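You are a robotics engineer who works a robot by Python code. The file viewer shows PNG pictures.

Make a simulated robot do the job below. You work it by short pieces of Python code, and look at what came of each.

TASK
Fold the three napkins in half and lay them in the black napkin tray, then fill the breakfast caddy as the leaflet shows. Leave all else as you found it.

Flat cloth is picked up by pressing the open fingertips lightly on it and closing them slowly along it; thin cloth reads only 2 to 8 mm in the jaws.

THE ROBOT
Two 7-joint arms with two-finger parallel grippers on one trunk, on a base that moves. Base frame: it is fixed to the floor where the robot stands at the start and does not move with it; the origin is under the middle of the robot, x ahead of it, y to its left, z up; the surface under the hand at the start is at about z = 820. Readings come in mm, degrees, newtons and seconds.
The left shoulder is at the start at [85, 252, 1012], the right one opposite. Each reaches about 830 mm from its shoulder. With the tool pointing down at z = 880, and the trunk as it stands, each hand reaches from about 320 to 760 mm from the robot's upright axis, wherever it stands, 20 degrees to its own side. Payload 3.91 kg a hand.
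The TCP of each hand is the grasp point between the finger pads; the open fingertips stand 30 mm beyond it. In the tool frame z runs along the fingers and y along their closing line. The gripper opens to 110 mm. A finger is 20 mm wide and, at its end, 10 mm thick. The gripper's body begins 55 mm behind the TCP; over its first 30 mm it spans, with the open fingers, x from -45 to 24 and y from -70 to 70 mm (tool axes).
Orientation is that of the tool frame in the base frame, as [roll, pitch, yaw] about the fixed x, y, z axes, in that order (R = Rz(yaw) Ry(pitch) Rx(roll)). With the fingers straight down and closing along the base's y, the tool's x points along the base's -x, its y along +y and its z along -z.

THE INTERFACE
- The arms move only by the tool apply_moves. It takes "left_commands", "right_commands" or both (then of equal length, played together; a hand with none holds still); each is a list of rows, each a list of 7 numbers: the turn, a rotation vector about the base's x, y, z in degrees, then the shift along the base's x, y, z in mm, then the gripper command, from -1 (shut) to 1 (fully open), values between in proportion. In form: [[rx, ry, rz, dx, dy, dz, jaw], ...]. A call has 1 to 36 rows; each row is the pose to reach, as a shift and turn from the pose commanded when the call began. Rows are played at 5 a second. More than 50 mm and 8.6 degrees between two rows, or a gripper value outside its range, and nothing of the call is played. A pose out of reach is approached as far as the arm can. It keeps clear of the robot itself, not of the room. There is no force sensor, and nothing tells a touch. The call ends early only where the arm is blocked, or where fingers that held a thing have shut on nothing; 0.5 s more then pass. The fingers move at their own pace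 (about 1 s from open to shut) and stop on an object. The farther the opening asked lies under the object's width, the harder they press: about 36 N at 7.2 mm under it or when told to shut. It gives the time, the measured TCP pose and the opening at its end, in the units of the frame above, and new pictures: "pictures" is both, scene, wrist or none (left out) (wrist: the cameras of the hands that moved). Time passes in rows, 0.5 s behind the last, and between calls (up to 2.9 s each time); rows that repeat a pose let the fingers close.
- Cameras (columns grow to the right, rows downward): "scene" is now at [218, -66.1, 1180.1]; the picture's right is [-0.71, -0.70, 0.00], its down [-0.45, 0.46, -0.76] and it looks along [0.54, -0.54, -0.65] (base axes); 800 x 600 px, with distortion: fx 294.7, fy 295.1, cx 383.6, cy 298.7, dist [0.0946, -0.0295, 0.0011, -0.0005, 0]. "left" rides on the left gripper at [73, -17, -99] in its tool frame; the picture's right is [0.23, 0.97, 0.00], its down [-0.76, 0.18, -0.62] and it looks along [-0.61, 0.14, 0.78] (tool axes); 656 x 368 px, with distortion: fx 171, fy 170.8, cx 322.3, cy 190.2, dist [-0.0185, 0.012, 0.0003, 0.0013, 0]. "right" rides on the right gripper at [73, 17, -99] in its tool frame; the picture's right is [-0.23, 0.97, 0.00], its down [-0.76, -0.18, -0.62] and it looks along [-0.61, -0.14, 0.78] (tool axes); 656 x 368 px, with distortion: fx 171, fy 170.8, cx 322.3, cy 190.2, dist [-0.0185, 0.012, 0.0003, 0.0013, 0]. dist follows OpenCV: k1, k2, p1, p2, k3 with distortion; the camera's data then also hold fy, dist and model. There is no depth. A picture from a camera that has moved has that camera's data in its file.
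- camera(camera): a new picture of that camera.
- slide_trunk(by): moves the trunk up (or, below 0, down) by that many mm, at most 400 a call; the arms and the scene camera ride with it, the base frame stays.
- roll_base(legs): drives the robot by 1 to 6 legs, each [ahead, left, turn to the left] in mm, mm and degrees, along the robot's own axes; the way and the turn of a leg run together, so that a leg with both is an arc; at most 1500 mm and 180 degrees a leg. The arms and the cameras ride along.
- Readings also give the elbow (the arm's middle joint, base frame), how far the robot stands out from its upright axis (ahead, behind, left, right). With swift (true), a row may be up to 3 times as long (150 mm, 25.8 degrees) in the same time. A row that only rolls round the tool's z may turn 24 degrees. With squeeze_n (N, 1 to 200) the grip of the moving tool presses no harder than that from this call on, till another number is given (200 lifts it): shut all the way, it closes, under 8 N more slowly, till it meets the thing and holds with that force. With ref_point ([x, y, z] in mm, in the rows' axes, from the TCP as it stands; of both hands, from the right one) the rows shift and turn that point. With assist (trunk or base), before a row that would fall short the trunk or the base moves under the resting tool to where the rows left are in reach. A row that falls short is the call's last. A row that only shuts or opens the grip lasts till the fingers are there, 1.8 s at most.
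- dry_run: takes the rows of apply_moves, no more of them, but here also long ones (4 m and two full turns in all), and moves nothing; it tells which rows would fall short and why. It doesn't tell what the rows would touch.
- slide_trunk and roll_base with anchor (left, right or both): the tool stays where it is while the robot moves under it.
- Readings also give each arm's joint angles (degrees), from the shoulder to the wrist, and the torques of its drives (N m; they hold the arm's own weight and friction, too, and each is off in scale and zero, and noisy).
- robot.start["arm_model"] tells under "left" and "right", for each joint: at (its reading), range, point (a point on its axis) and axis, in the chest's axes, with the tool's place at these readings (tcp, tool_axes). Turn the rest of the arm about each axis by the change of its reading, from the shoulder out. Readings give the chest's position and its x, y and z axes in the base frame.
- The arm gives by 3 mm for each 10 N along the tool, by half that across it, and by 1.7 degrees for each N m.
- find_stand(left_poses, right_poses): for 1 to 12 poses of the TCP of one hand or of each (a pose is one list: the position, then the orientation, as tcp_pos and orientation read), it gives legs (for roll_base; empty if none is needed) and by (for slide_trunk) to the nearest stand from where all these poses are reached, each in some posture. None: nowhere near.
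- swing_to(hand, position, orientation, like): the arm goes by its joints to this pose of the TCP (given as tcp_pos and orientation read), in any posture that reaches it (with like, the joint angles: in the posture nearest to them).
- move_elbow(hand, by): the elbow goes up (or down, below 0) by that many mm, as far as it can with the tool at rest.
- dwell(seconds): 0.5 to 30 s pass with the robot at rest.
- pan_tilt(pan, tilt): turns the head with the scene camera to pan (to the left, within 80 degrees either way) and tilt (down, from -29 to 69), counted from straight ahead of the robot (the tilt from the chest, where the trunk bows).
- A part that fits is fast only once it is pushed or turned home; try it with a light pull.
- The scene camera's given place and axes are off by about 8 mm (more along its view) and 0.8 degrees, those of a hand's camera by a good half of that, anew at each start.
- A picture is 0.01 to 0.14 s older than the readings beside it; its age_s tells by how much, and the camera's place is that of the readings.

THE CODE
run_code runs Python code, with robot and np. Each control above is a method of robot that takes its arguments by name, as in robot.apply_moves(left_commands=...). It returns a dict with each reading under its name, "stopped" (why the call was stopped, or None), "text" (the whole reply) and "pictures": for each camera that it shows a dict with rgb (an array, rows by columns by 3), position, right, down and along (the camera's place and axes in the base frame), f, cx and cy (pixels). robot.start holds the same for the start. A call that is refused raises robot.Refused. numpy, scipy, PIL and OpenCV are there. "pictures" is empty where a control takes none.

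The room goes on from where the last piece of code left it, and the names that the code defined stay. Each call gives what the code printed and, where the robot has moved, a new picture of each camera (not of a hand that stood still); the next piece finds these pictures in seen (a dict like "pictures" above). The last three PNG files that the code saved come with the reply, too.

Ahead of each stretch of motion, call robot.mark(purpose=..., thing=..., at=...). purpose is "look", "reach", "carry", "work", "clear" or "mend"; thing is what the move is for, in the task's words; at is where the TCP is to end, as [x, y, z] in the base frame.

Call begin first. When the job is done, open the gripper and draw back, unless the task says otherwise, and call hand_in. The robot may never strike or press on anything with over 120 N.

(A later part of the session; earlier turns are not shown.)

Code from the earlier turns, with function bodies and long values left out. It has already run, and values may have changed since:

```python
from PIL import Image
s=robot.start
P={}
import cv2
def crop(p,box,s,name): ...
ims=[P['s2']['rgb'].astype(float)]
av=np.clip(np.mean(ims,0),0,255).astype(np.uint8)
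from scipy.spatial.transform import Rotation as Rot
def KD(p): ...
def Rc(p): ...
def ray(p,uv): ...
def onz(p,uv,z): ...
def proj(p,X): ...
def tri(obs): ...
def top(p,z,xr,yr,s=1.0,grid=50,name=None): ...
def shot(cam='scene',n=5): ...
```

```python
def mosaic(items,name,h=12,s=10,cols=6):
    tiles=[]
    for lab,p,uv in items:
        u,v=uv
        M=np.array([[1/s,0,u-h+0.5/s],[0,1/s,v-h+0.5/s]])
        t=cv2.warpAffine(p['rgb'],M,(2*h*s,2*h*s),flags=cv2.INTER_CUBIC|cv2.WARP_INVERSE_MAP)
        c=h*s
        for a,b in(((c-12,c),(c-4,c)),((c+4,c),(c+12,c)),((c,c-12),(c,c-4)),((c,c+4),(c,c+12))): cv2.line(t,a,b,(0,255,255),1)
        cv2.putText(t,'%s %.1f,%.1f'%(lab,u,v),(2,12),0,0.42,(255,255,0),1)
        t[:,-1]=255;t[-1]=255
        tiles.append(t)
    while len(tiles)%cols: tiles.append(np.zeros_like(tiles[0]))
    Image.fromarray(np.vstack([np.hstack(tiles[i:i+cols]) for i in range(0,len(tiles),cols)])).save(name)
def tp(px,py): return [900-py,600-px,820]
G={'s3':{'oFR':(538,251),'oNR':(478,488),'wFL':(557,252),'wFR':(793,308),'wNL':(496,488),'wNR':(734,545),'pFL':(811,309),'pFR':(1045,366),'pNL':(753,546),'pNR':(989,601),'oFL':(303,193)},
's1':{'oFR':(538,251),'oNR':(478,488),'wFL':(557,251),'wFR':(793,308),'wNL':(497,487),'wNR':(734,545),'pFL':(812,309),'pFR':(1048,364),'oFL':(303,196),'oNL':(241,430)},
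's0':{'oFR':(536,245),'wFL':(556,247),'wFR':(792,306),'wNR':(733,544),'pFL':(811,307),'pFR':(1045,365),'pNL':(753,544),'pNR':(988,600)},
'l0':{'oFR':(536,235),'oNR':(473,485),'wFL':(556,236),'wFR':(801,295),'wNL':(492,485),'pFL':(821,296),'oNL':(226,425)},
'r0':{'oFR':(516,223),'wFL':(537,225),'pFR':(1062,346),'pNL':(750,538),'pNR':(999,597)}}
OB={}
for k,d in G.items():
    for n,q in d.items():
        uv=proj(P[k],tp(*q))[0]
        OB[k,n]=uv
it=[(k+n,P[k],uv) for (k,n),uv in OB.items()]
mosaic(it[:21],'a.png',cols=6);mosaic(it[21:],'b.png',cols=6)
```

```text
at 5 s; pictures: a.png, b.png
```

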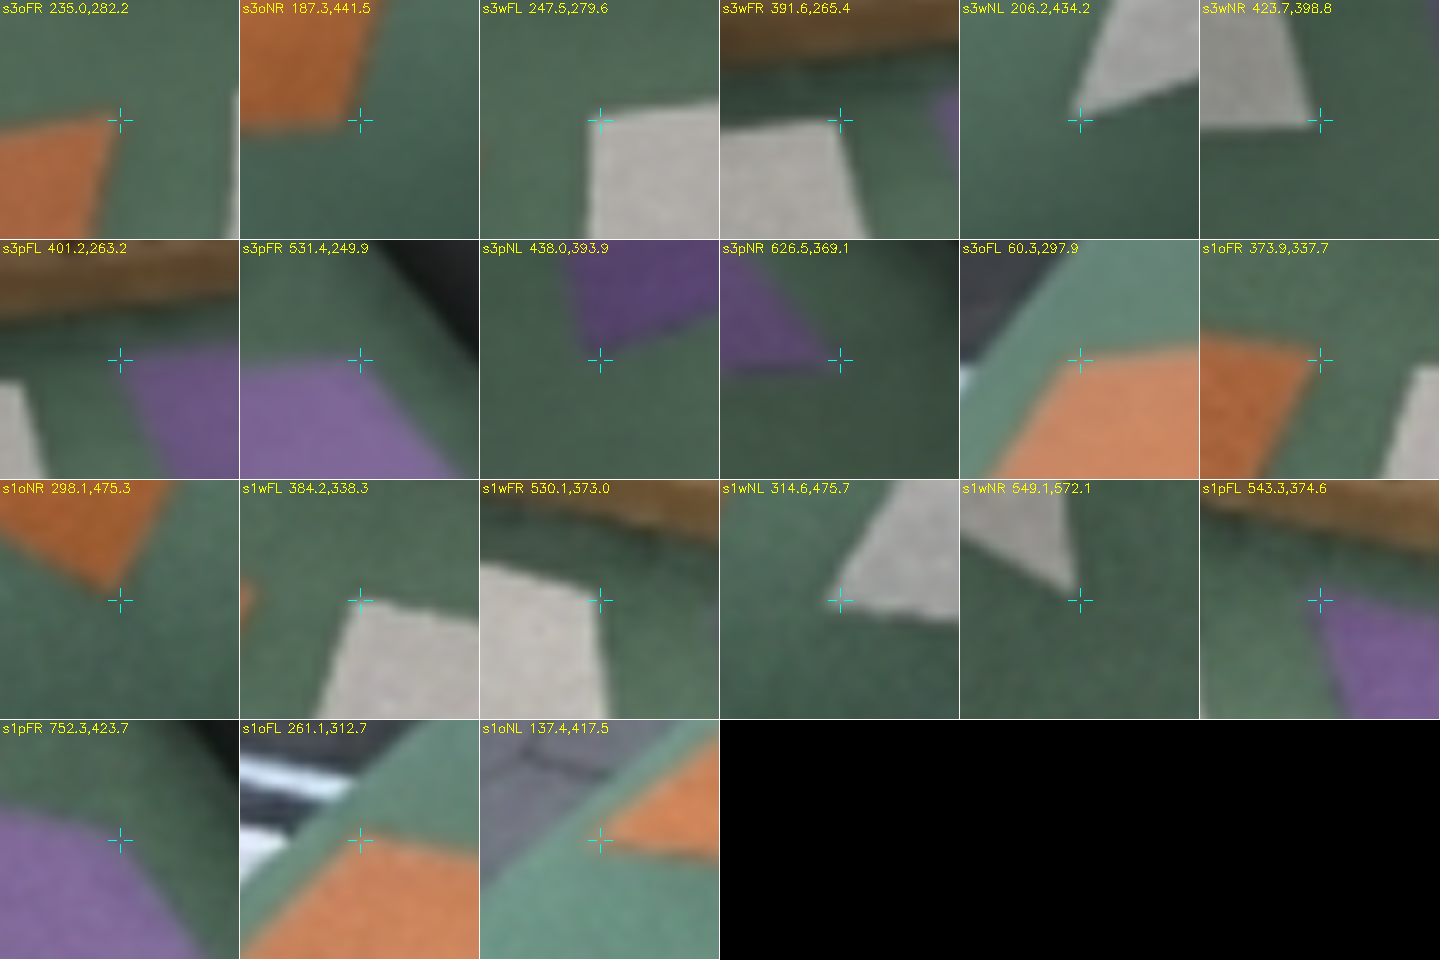

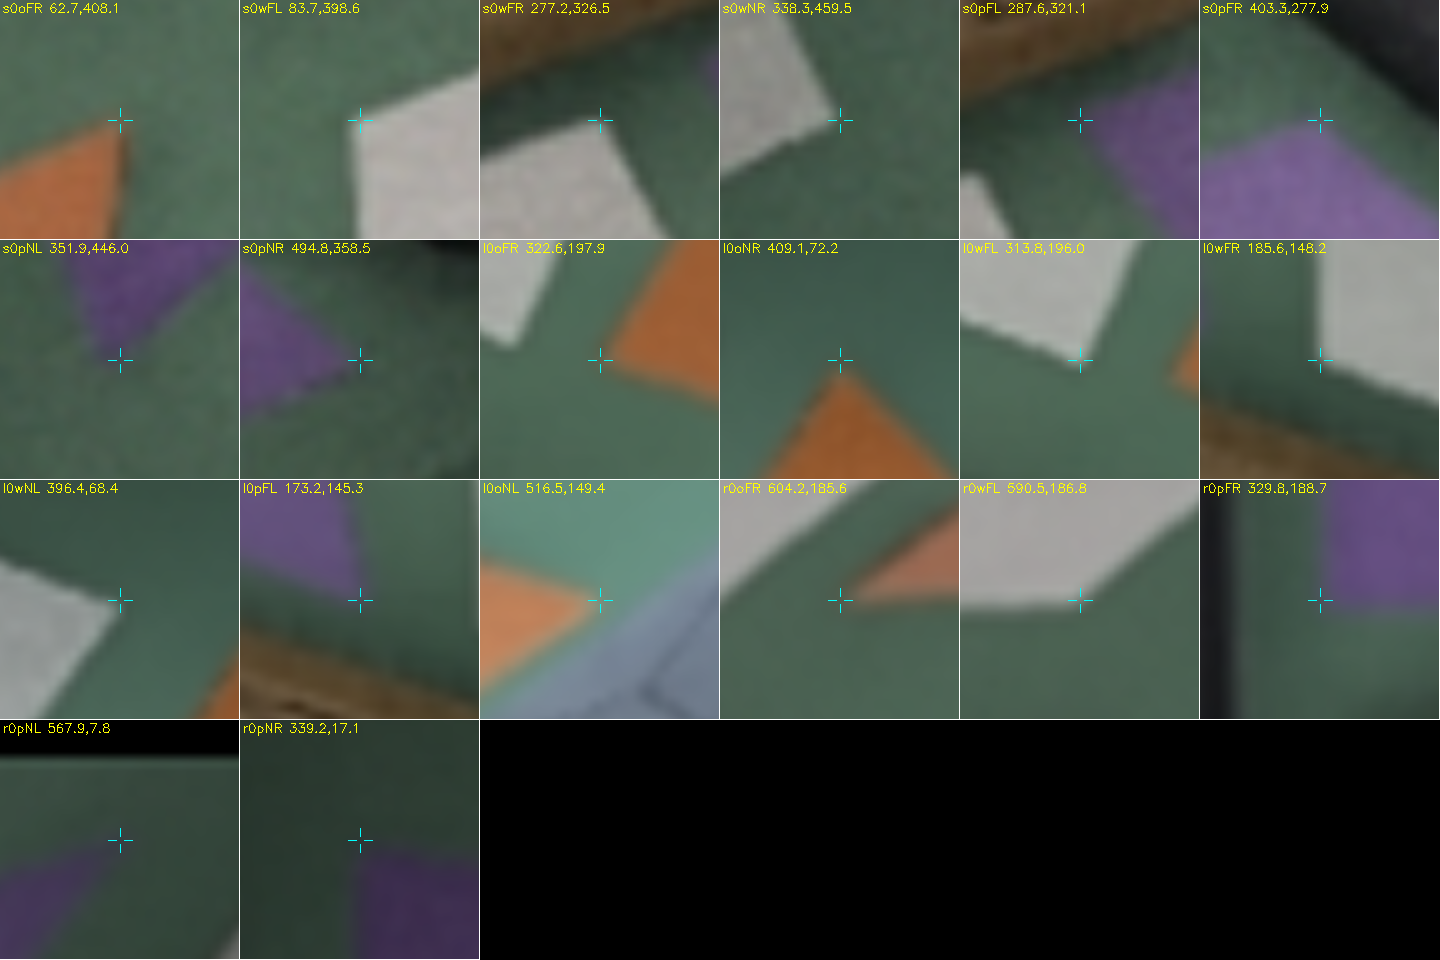

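```python
adj={('s3','oFR'):(-.4,-.6),('s3','oNR'):(-1.6,.7),('s3','wFL'):(-1,-.6),('s3','wFR'):(-.6,-.1),('s3','wNL'):(-1.2,0),('s3','wNR'):(-.6,.7),('s3','pFL'):(-.4,-.6),('s3','pFR'):(-.2,-.3),('s3','pNL'):(-1.4,0),('s3','pNR'):(-.3,.6),('s3','oFL'):(-1.2,-.1),
('s1','oFR'):(-.2,-1.1),('s1','oNR'):(-1,-.6),('s1','wFL'):(-.5,-.3),('s1','wFR'):(-.6,-.6),('s1','wNL'):(-1.7,.5),('s1','wNR'):(-.3,-.5),('s1','pFL'):(-1,-1),('s1','pFR'):(-.7,-.7),('s1','oFL'):(-.2,-.9),('s1','oNL'):(-.8,-.3),
('s0','oFR'):(.6,-.5),('s0','wFL'):(-.8,0),('s0','wFR'):(.2,-.4),('s0','wNR'):(-.3,0),('s0','pFL'):(.2,-.4),('s0','pFR'):(-.2,-.6),('s0','pNL'):(-.8,.5),('s0','pNR'):(0,0),
('l0','oFR'):(.4,.4),('l0','oNR'):(0,.4),('l0','wFL'):(.3,.7),('l0','wFR'):(-.2,.4),('l0','wNL'):(0,.3),('l0','pFL'):(.6,.3),('l0','oNL'):(0,.4),('r0','oFR'):(.4,.4),('r0','wFL'):(0,.6),('r0','pFR'):(.2,.9),('r0','pNL'):(0,.3),('r0','pNR'):(-.1,.5)}
for k,a in adj.items(): OB[k]=OB[k]+a
def Rori(o): return Rot.from_euler('xyz',o,degrees=True).as_matrix()
def tips(r,h):
    R=Rori(r[h+'_orientation']);t=np.array(r[h+'_tcp_pos']);w=r[h+'_grip_width']/2
    return [t+R@[sx*10,sy*(w+d),30] for sy in(1,-1) for d in(0,10) for sx in(1,-1)]
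def marks(p,X,box,s,name=None,col=(255,0,0)):
    x0,y0,x1,y1=box
    c=cv2.resize(np.ascontiguousarray(p['rgb'][y0:y1,x0:x1]),None,fx=s,fy=s,interpolation=cv2.INTER_CUBIC)
    for u,v in proj(p,X):
        cv2.circle(c,(int(round((u-x0+.5)*s)),int(round((v-y0+.5)*s))),2,col,-1)
    if name: Image.fromarray(c).save(name)
    return c
a=marks(P['l0'],tips(s,'left'),(200,120,440,220),6);b=marks(P['r0'],tips(s,'right'),(200,120,440,220),6)
Image.fromarray(np.vstack([a,b])).save('a.png')
T=tips(s,'left')+tips(s,'right')
a=marks(P['s3'],T,(120,220,330,310),7);b=marks(P['s3'],T,(560,170,770,260),7)
Image.fromarray(np.vstack([a,b])).save('b.png')
```

```text
at 5 s; pictures: a.png, b.png
```

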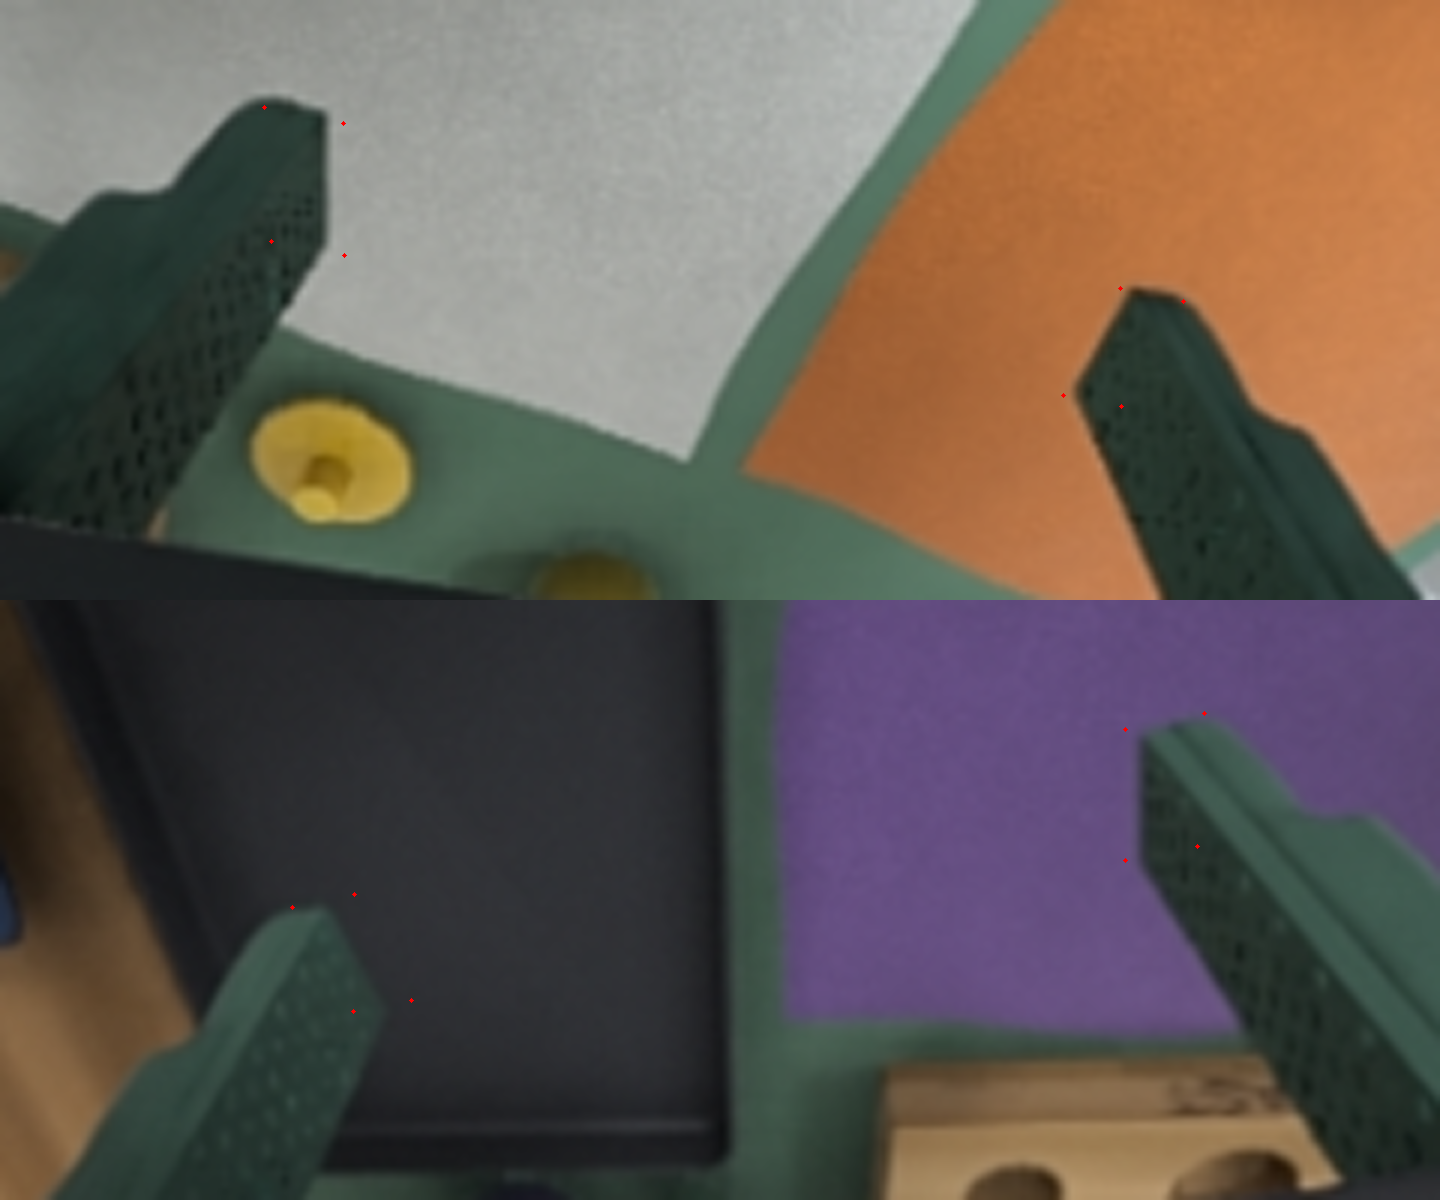

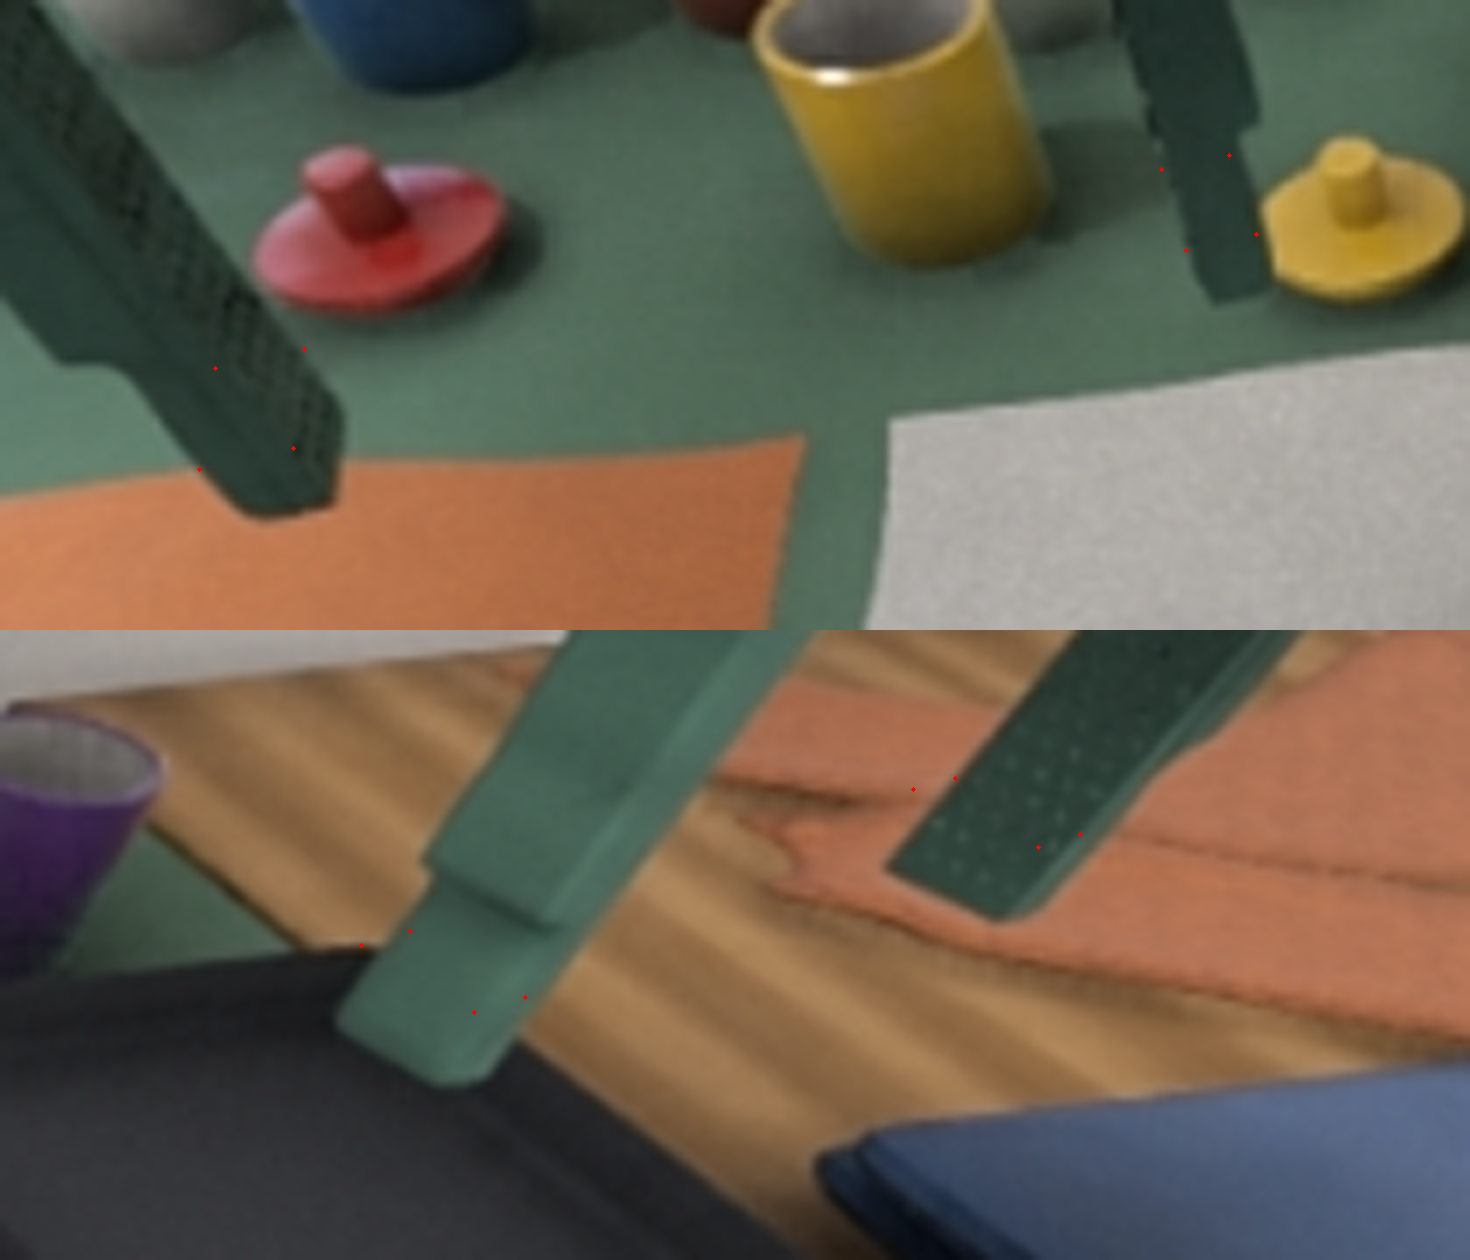

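```python
a=marks(P['s1'],T,(300,280,510,370),7);b=marks(P['s0'],T,(400,190,610,280),7)
Image.fromarray(np.vstack([a,b])).save('a.png')
marks(P['s0'],T,(60,290,200,390),7,'b.png')
crop(P['s3'],(325,180,525,275),7,'c.png')
```

```text
at 5 s; pictures: a.png, b.png, c.png
```

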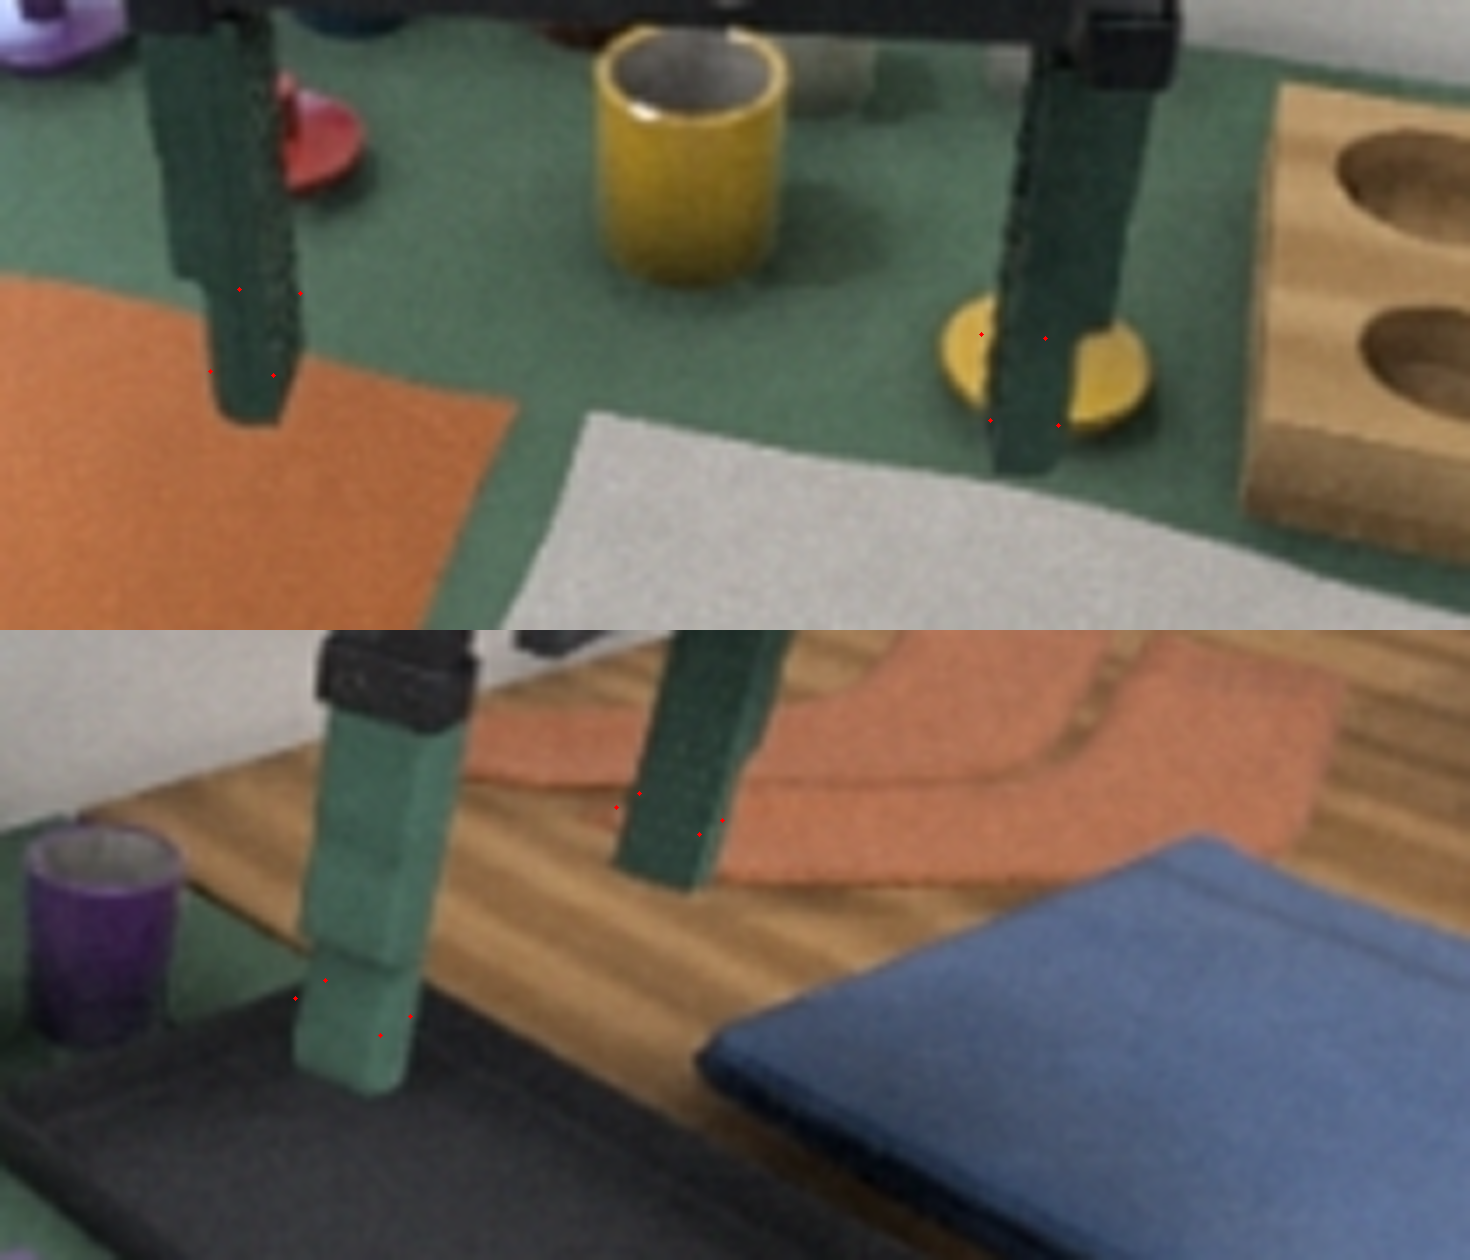

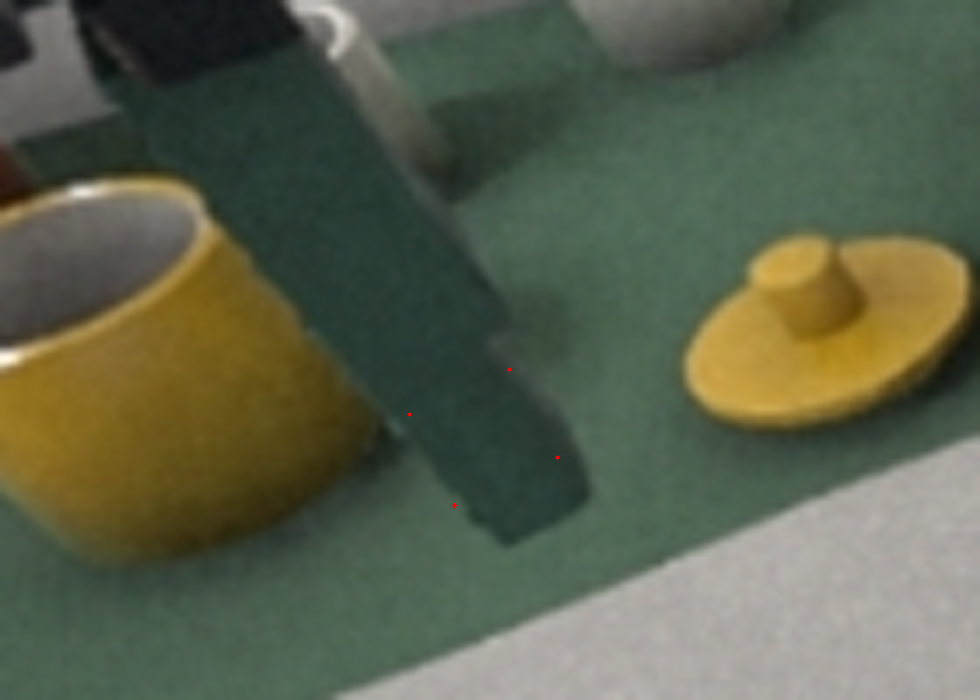

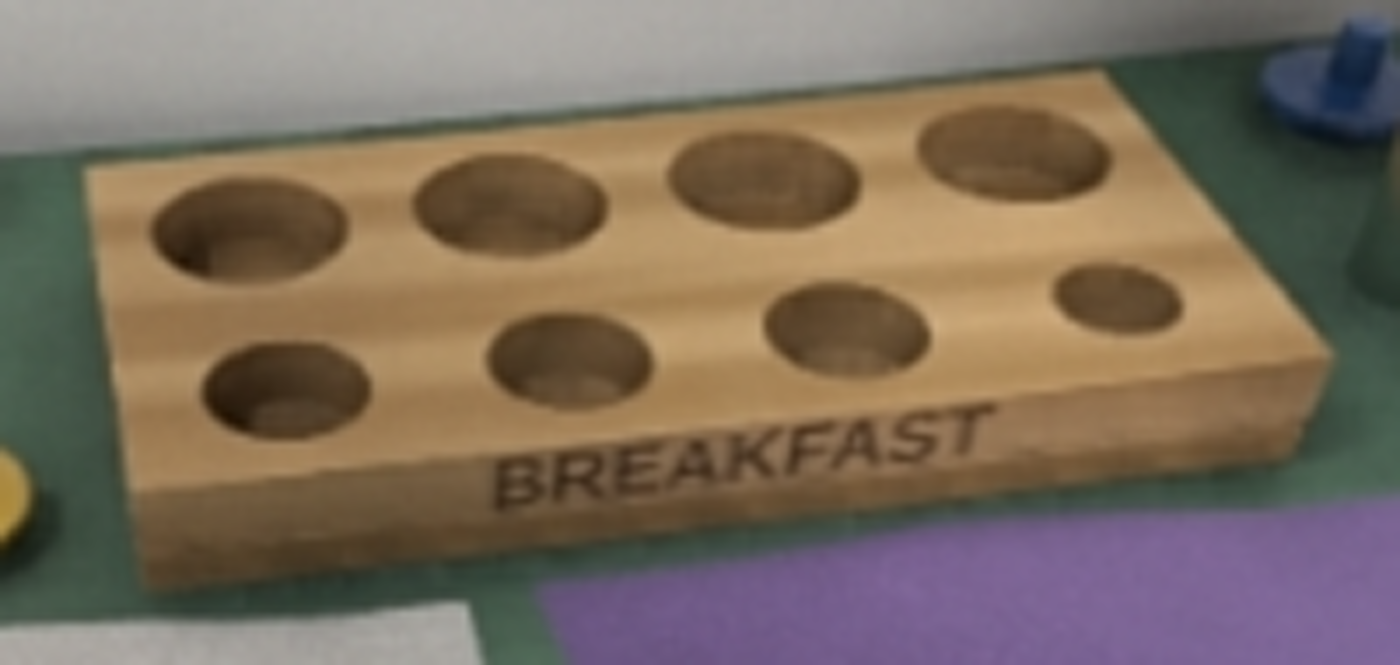

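```python
from scipy.optimize import least_squares
from scipy.ndimage import map_coordinates, gaussian_filter1d
def samp(p,X):
    uv=proj(p,X);im=p['rgb'].astype(float)
    return np.stack([map_coordinates(im[...,c],[uv[:,1],uv[:,0]],order=1,mode='nearest') for c in range(3)],-1)
def circ(p,c,r,z,w=6,sign=1,ang=(0,360),wt=(1,1,1),it=2):
    c=np.array(c[:2],float)
    for k in range(it):
        rs=np.arange(r-w,r+w+.01,.25);pts=[]
        for a in np.radians(np.arange(ang[0],ang[1],6)):
            d=np.array([np.cos(a),np.sin(a)])
            v=samp(p,np.c_[c+rs[:,None]*d,np.full(len(rs),z)])
            g=gaussian_filter1d(v,2,axis=0,order=1,mode='nearest')
            g=np.linalg.norm(g,axis=1) if sign==0 else sign*g@np.array(wt,float)
            pts.append(c+rs[np.argmax(g)]*d)
        pts=np.array(pts)
        o=least_squares(lambda x:np.linalg.norm(pts-x[:2],axis=1)-x[2],[*c,r],loss='cauchy',f_scale=.5)
        c=o.x[:2];r=o.x[2];w=max(3,w*.6)
    return np.r_[c,z],r,np.median(np.abs(o.fun))
H={'s3':[(798,126),(877,143),(956,160),(1035,177),(780,207),(859,224),(939,241),(1019,258)],
's1':[(801,129),(880,145),(960,162),(1039,179),(784,210),(863,226),(943,243),(1023,260)],
's0':[(794,123),(873,141),(952,158),(1031,175),(777,203),(856,221),(936,239),(1015,256)],
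'l0':[None,None,(991,150),(1077,168),None,(886,219),(972,238),None]}
for k,L in H.items():
    for i,q in enumerate(L):
        if q is None: continue
        r0=[30,30,30,30,23,23,23,18][i]*(1.08 if k=='l0' else 1)
        c,rr,e=circ(P[k],tp(*q),r0,820)
        print(k,i,c.round(1),round(rr,1),round(e,2))
        OB[k,'H%d'%i]=proj(P[k],c)[0]
def cz(x0,y0,sc,X,Y): return np.array([x0+X/sc-.5,y0+Y/sc-.5])
# fingertip obs: (picture, pose id, hand, sx, sy, uv)
RD={'0':s}
FT=[('l0','0','left',1,-1,cz(200,120,6,328,112)),('l0','0','left',-1,-1,cz(200,120,6,328,243)),('l0','0','left',1,1,cz(200,120,6,1131,288)),('l0','0','left',-1,1,cz(200,120,6,1075,392)),
('r0','0','right',1,-1,cz(200,120,6,326,305)),('r0','0','right',-1,-1,cz(200,120,6,386,408)),('r0','0','right',1,1,cz(200,120,6,1140,135)),('r0','0','right',-1,1,cz(200,120,6,1140,262)),
('s3','0','left',1,1,cz(120,220,7,336,503)),('s3','0','left',-1,1,cz(120,220,7,345,412)),('s3','0','left',1,-1,cz(120,220,7,1213,304)),
('s3','0','right',-1,-1,cz(560,170,7,887,238)),('s3','0','right',1,-1,cz(560,170,7,1000,292)),
('s1','0','left',1,1,cz(300,280,7,278,427)),('s1','0','left',-1,1,cz(300,280,7,304,345)),('s1','0','left',1,-1,cz(300,280,7,996,473)),
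('s0','0','right',-1,-1,cz(400,190,7,613,236)),('s0','0','right',1,-1,cz(400,190,7,694,263)),('s0','0','left',1,-1,cz(60,290,7,508,548))]
CAM={'s':'scene','l':'left','r':'right'}
POSE={'l0':'0','r0':'0'}
def corr(p,e,dt=None):
    q=dict(p);M=Rc(p)
    M2=Rot.from_rotvec(np.radians(e[3:6])).as_matrix()@M
    q['position']=np.array(p['position'])+e[:3]@M+(0 if dt is None else dt)
    q['right'],q['down'],q['along']=M2
    return q
def BA(OB,FT,verbose=True,tool_sig=2.0):
    names=sorted({n for k,n in OB}); poses=sorted({(POSE[k],CAM[k[0]]) for k,n in OB if k[0]!='s'}|{(f[1],f[2]) for f in FT})
    x0=[0]*18+[828,856,0,0,0,0]+[0]*3*len(poses)
    for n in names:
        k=[k for k,m in OB if m==n][0];x0+=list(onz(P[k],OB[k,n],856 if n[0]=='H' else 828)[0,:2])
    def un(x):
        E={'scene':x[:6],'left':x[6:12],'right':x[12:18]}
        D={q:x[24+3*i:27+3*i] for i,q in enumerate(poses)}
        b=24+3*len(poses)
        X={n:np.r_[x[b+2*i:b+2*i+2],x[19] if n[0]=='H' else x[18]] for i,n in enumerate(names)}
        return E,D,X
    def f(x,rep=False):
        E,D,X=un(x);res=[]
        C={k:corr(P[k],E[CAM[k[0]]],None if k[0]=='s' else D[POSE[k],CAM[k[0]]]) for k in {k for k,n in OB}|{q[0] for q in FT}}
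        for (k,n),uv in OB.items():
            e=proj(C[k],X[n])[0]-uv;res+=list(e/.35)
            if rep and np.abs(e).max()>.7: print(k,n,e.round(1))
        for k,ps,h,sx,sy,uv in FT:
            r=RD[ps];Xt=np.array(r[h+'_tcp_pos'])+D[ps,h]+Rori(r[h+'_orientation'])@[sx*(10+x[20]),sy*(r[h+'_grip_width']/2+x[21]),30+x[22]]
            e=proj(C[k],Xt)[0]-uv;res+=list(e/.6)
            if rep and np.abs(e).max()>.7: print(k,h,sx,sy,e.round(1))
        res+=list(x[:6]/[6,6,9,.6,.6,.6])+list(x[6:12]/[3,3,4,.4,.4,.4])+list(x[12:18]/[3,3,4,.4,.4,.4])+list(x[20:24]/[.5,.7,.7,1])+list(x[24:24+3*len(poses)]/tool_sig)
        return np.array(res)
    o=least_squares(f,x0,loss='soft_l1',f_scale=2)
    sd=np.sqrt(np.diag(np.linalg.inv(o.jac.T@o.jac)))
    E,D,X=un(o.x)
    if verbose:
        f(o.x,True);print('cost',o.cost,len(o.fun));print({k:v.round(2) for k,v in E.items()});print({k:v.round(1) for k,v in D.items()});print('z',o.x[18:24].round(1),sd[18:20].round(1))
        print({k:v.round(1).tolist() for k,v in X.items()})
    return E,D,X
E,DT,XP=BA(OB,FT)
```

```text
s3 0 [ 773.6 -197.3  820. ] 29.9 0.34
s3 1 [ 756.3 -276.4  820. ] 29.8 0.37
s3 2 [ 739.1 -356.   820. ] 29.9 0.39
s3 3 [ 722. -435.  820.] 29.7 0.42
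s3 4 [ 693.  -180.2  820. ] 23.4 0.35
s3 5 [ 675.7 -259.6  820. ] 23.5 0.37
s3 6 [ 658.6 -339.3  820. ] 23.8 0.26
s3 7 [ 641.4 -418.8  820. ] 18.2 0.33
s1 0 [ 770.5 -200.2  820. ] 29.8 0.41
s1 1 [ 754.4 -280.   820. ] 29.8 0.36
s1 2 [ 737.6 -359.4  820. ] 30.0 0.36
s1 3 [ 721.  -439.3  820. ] 30.1 0.39
s1 4 [ 690.4 -183.7  820. ] 23.5 0.31
s1 5 [ 673.8 -263.4  820. ] 23.7 0.34
s1 6 [ 656.9 -343.1  820. ] 23.8 0.29
s1 7 [ 640.3 -423.1  820. ] 18.5 0.25
s0 0 [ 777.2 -194.   820. ] 30.0 0.38
s0 1 [ 759.3 -273.3  820. ] 29.9 0.44
s0 2 [ 741.6 -352.   820. ] 29.7 0.38
s0 3 [ 723.7 -431.1  820. ] 29.7 0.48
s0 4 [ 696.3 -176.9  820. ] 23.7 0.14
s0 5 [ 678.6 -256.4  820. ] 23.7 0.32
s0 6 [ 660.9 -335.6  820. ] 23.7 0.34
s0 7 [ 643.7 -414.8  820. ] 18.3 0.31
l0 2 [ 750.2 -390.6  820. ] 32.6 0.4
l0 3 [ 731.2 -476.   820. ] 32.4 0.4
l0 5 [ 680.3 -285.7  820. ] 25.9 0.29
l0 6 [ 661.7 -371.4  820. ] 25.8 0.2
cost 22.701328499461322 204
{'scene': array([ 0.62, -3.51, -4.11, -0.62,  0.11,  0.2 ]), 'left': array([ 0.17,  0.37,  3.35, -0.01, -0.07,  0.2 ]), 'right': array([ 1.93, -0.61,  6.38, -0.56,  0.29,  0.11])}
{('0', 'left'): array([ 0.4, -0.9, -2.4]), ('0', 'right'): array([-1.2,  1.6, -1.6])}
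z [ 8.202e+02  8.559e+02 -5.000e-01  8.000e-01  2.000e-01 -0.000e+00] [1.6 1.7]
{'H0': [738.2, -185.5, 855.9], 'H1': [722.9, -259.5, 855.9], 'H2': [707.5, -333.5, 855.9], 'H3': [691.9, -407.4, 855.9], 'H4': [662.3, -169.7, 855.9], 'H5': [647.0, -243.7, 855.9], 'H6': [631.5, -317.6, 855.9], 'H7': [616.2, -391.9, 855.9], 'oFL': [720.8, 306.3, 820.2], 'oFR': [664.2, 64.6, 820.2], 'oNL': [476.1, 367.1, 820.2], 'oNR': [417.8, 124.8, 820.2], 'pFL': [605.2, -216.6, 820.2], 'pFR': [548.5, -459.0, 820.2], 'pNL': [361.1, -156.1, 820.2], 'pNR': [304.1, -397.8, 820.2], 'wFL': [663.3, 45.4, 820.2], 'wFR': [605.8, -197.5, 820.2], 'wNL': [417.9, 106.0, 820.2], 'wNR': [360.4, -136.7, 820.2]}
at 5 s; pictures: none, as the robot has not moved
```

```python
def C(p,cam='scene'): return corr(p,E[cam])
def enh(p,g=.55):
    q=dict(p);q['rgb']=(255*(p['rgb']/255.)**g).astype(np.uint8);return q
a=top(enh(C(P['s3'])),838,(230,680),(-700,-380),2,name=None)
b=top(enh(corr(P['r0'],E['right'],DT['0','right'])),838,(230,680),(-700,-380),2,name=None)
Image.fromarray(np.hstack([a,b])).save('a.png')
crop(enh(P['s3']),(500,170,800,380),5,'b.png')
crop(enh(P['r0']),(150,0,360,250),5,'c.png')
```

```text
at 5 s; pictures: a.png, b.png, c.png
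```

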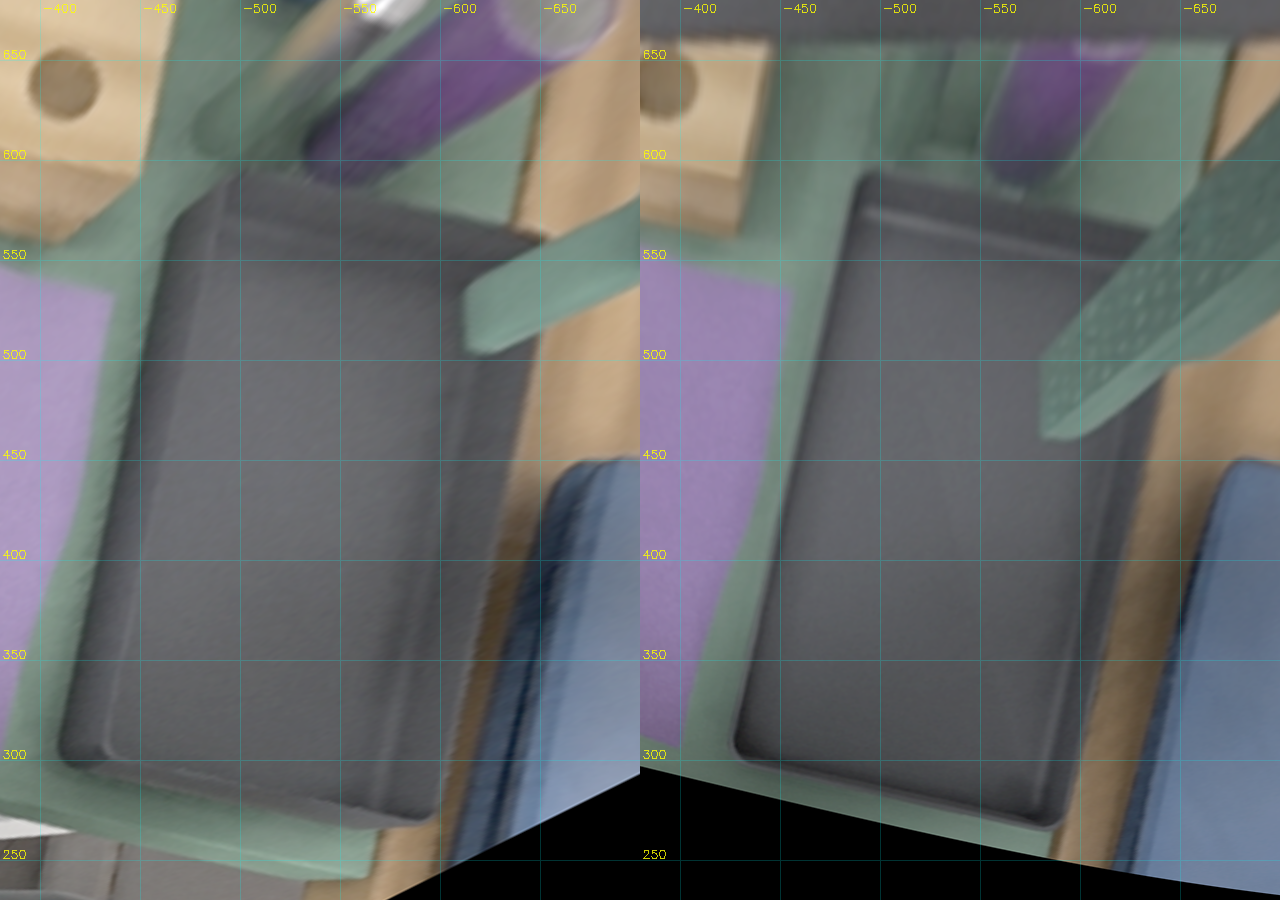

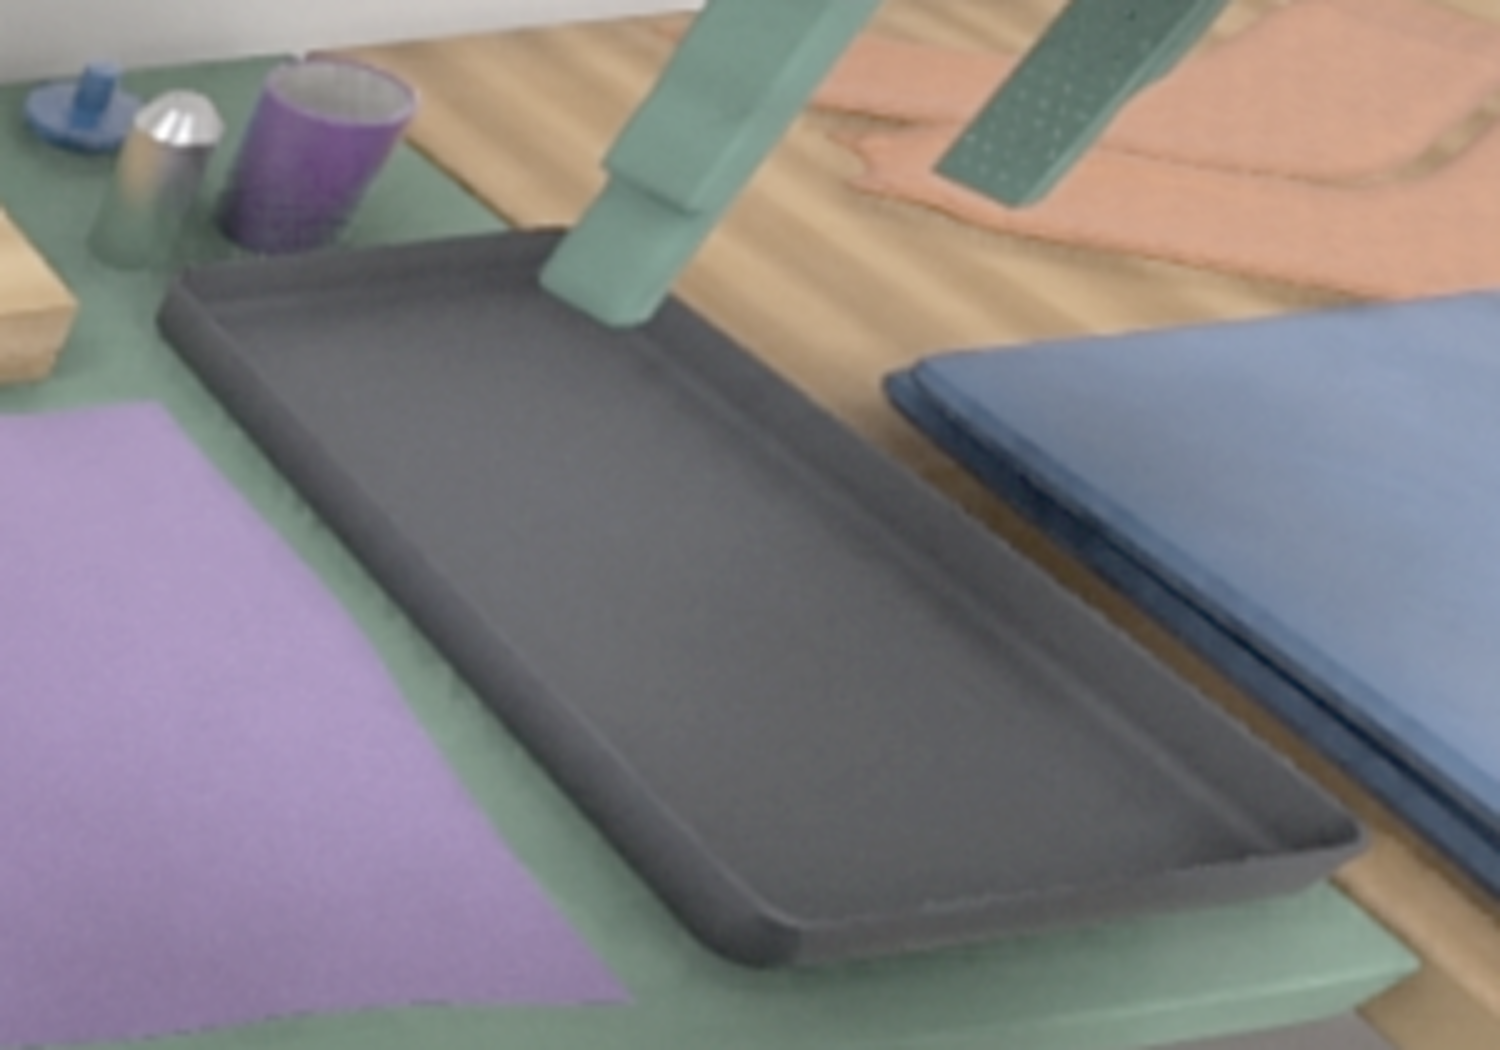

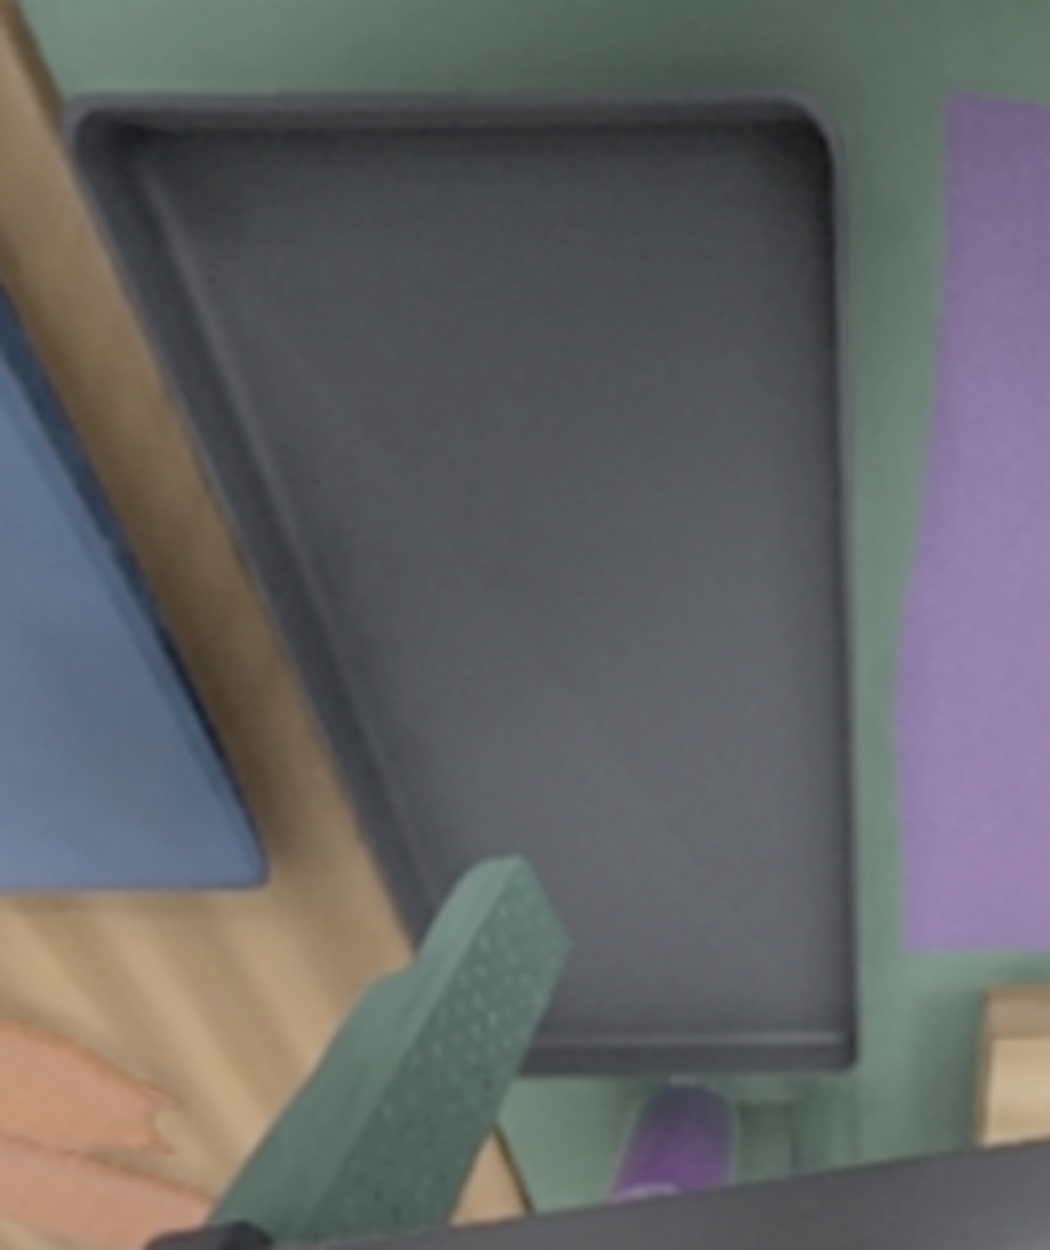

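```python
c3=C(P['s3']);c1=C(P['s1']);c0=C(P['s0']);c2=C(P['s2'])
TH=np.radians(-12.0);U=np.array([np.cos(TH),np.sin(TH),0]);V=np.array([-np.sin(TH),np.cos(TH),0]);Z=np.array([0,0,1.])
def uv_(X): X=np.array(X,float);return np.stack([X@U,X@V,X@Z],-1)
def W(u,v,z): return u*U+v*V+z*Z
print('feet',uv_(onz(c3,[(243,546),(519,487)],0)).round())
print('table edge',uv_(onz(c3,[(5,497),(400,418),(783,362)],820)).round(), uv_(onz(c1,[(118,433)],820)).round())
print('wall',uv_(onz(c3,[(330,203),(500,186),(559,181)],820)).round())
print('side table',uv_(onz(c0,[(420,213),(590,325),(670,367)],820)).round())
for n,ob in {'shelf L bracket low':[(c1,(491,126)),(c0,(50,77)),(c2,(259,413))],'shelf FL corner low':[(c1,(459,60)),(c2,(203,383))],'shelf FR low':[(c0,(428,9)),(c2,(535,373))],'R bracket low':[(c0,(340,71)),(c2,(456,401))]}.items():
    X,e=tri(ob);print(n,uv_(X).round(),e)
for n in 'owp':
    print(n,uv_(np.mean([XP[n+k] for k in('FL','FR','NL','NR')],0)).round(1))
print('tray',uv_([430.5,-539.5,0]).round(1))
def ori(R): return Rot.from_matrix(R).as_euler('xyz',degrees=True).round(2).tolist()
def Rt(yaw=-12,tv=0,tu=0):
    # fingers down, camera toward the robot; tv: wrist leans to the left (+v), tu: wrist leans toward the robot
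    R0=Rot.from_euler('z',yaw,degrees=True).as_matrix()@np.diag([-1.,1,-1])
    return Rot.from_rotvec(-np.radians(tu)*V).as_matrix()@Rot.from_rotvec(-np.radians(tv)*U).as_matrix()@R0
tu_,tv_=533.3,-438.2
L=[[*W(tu_+103,tv_-55,990),*ori(Rt(tv=30))],[*W(tu_+103,tv_+55,860),*ori(Rt(tv=30))],[*W(618,-190,850),*ori(Rt())]]
R_=[[*W(tu_-103,tv_-55,990),*ori(Rt(tv=30))],[*W(tu_-103,tv_+55,860),*ori(Rt(tv=30))],[*W(412,-190,850),*ori(Rt())]]
print(robot.find_stand(left_poses=L,right_poses=R_)['text'])
```

```text
feet [[ 393.  409.    0.]
 [ 389. -468.    0.]]
table edge [[ 362.  363.  820.]
 [ 364.  -26.  820.]
 [ 360. -527.  820.]] [[366. 459. 820.]]
wall [[ 870.   31.  820.]
 [ 875. -383.  820.]
 [ 868. -529.  820.]]
side table [[ 870. -570.  820.]
 [ 345. -518.  820.]
 [ 238. -526.  820.]]
shelf L bracket low [ 825.   62. 1148.] [array([-0.5, -0.5]), array([-0.5,  0.1]), array([0.9, 0.3])]
shelf FL corner low [ 653.  107. 1220.] [array([-1.9, -2.3]), array([2.1, 1.5])]
shelf FR low [ 678. -389. 1219.] [array([ 0.7, -0.4]), array([-0.6,  0.2])]
R bracket low [ 821. -318. 1150.] [array([-0.1,  0.1]), array([ 0.1, -0. ])]
o [512.4 329.4 820.2]
w [510.2  61.7 820.2]
p [ 508.7 -206.1  820.2]
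tray [ 533.3 -438.2    0. ]
legs: [[150.0, -225.0, 0.0], [0.0, 0.0, -30.0]]
by: 100.0
at 5 s; pictures: scene
```

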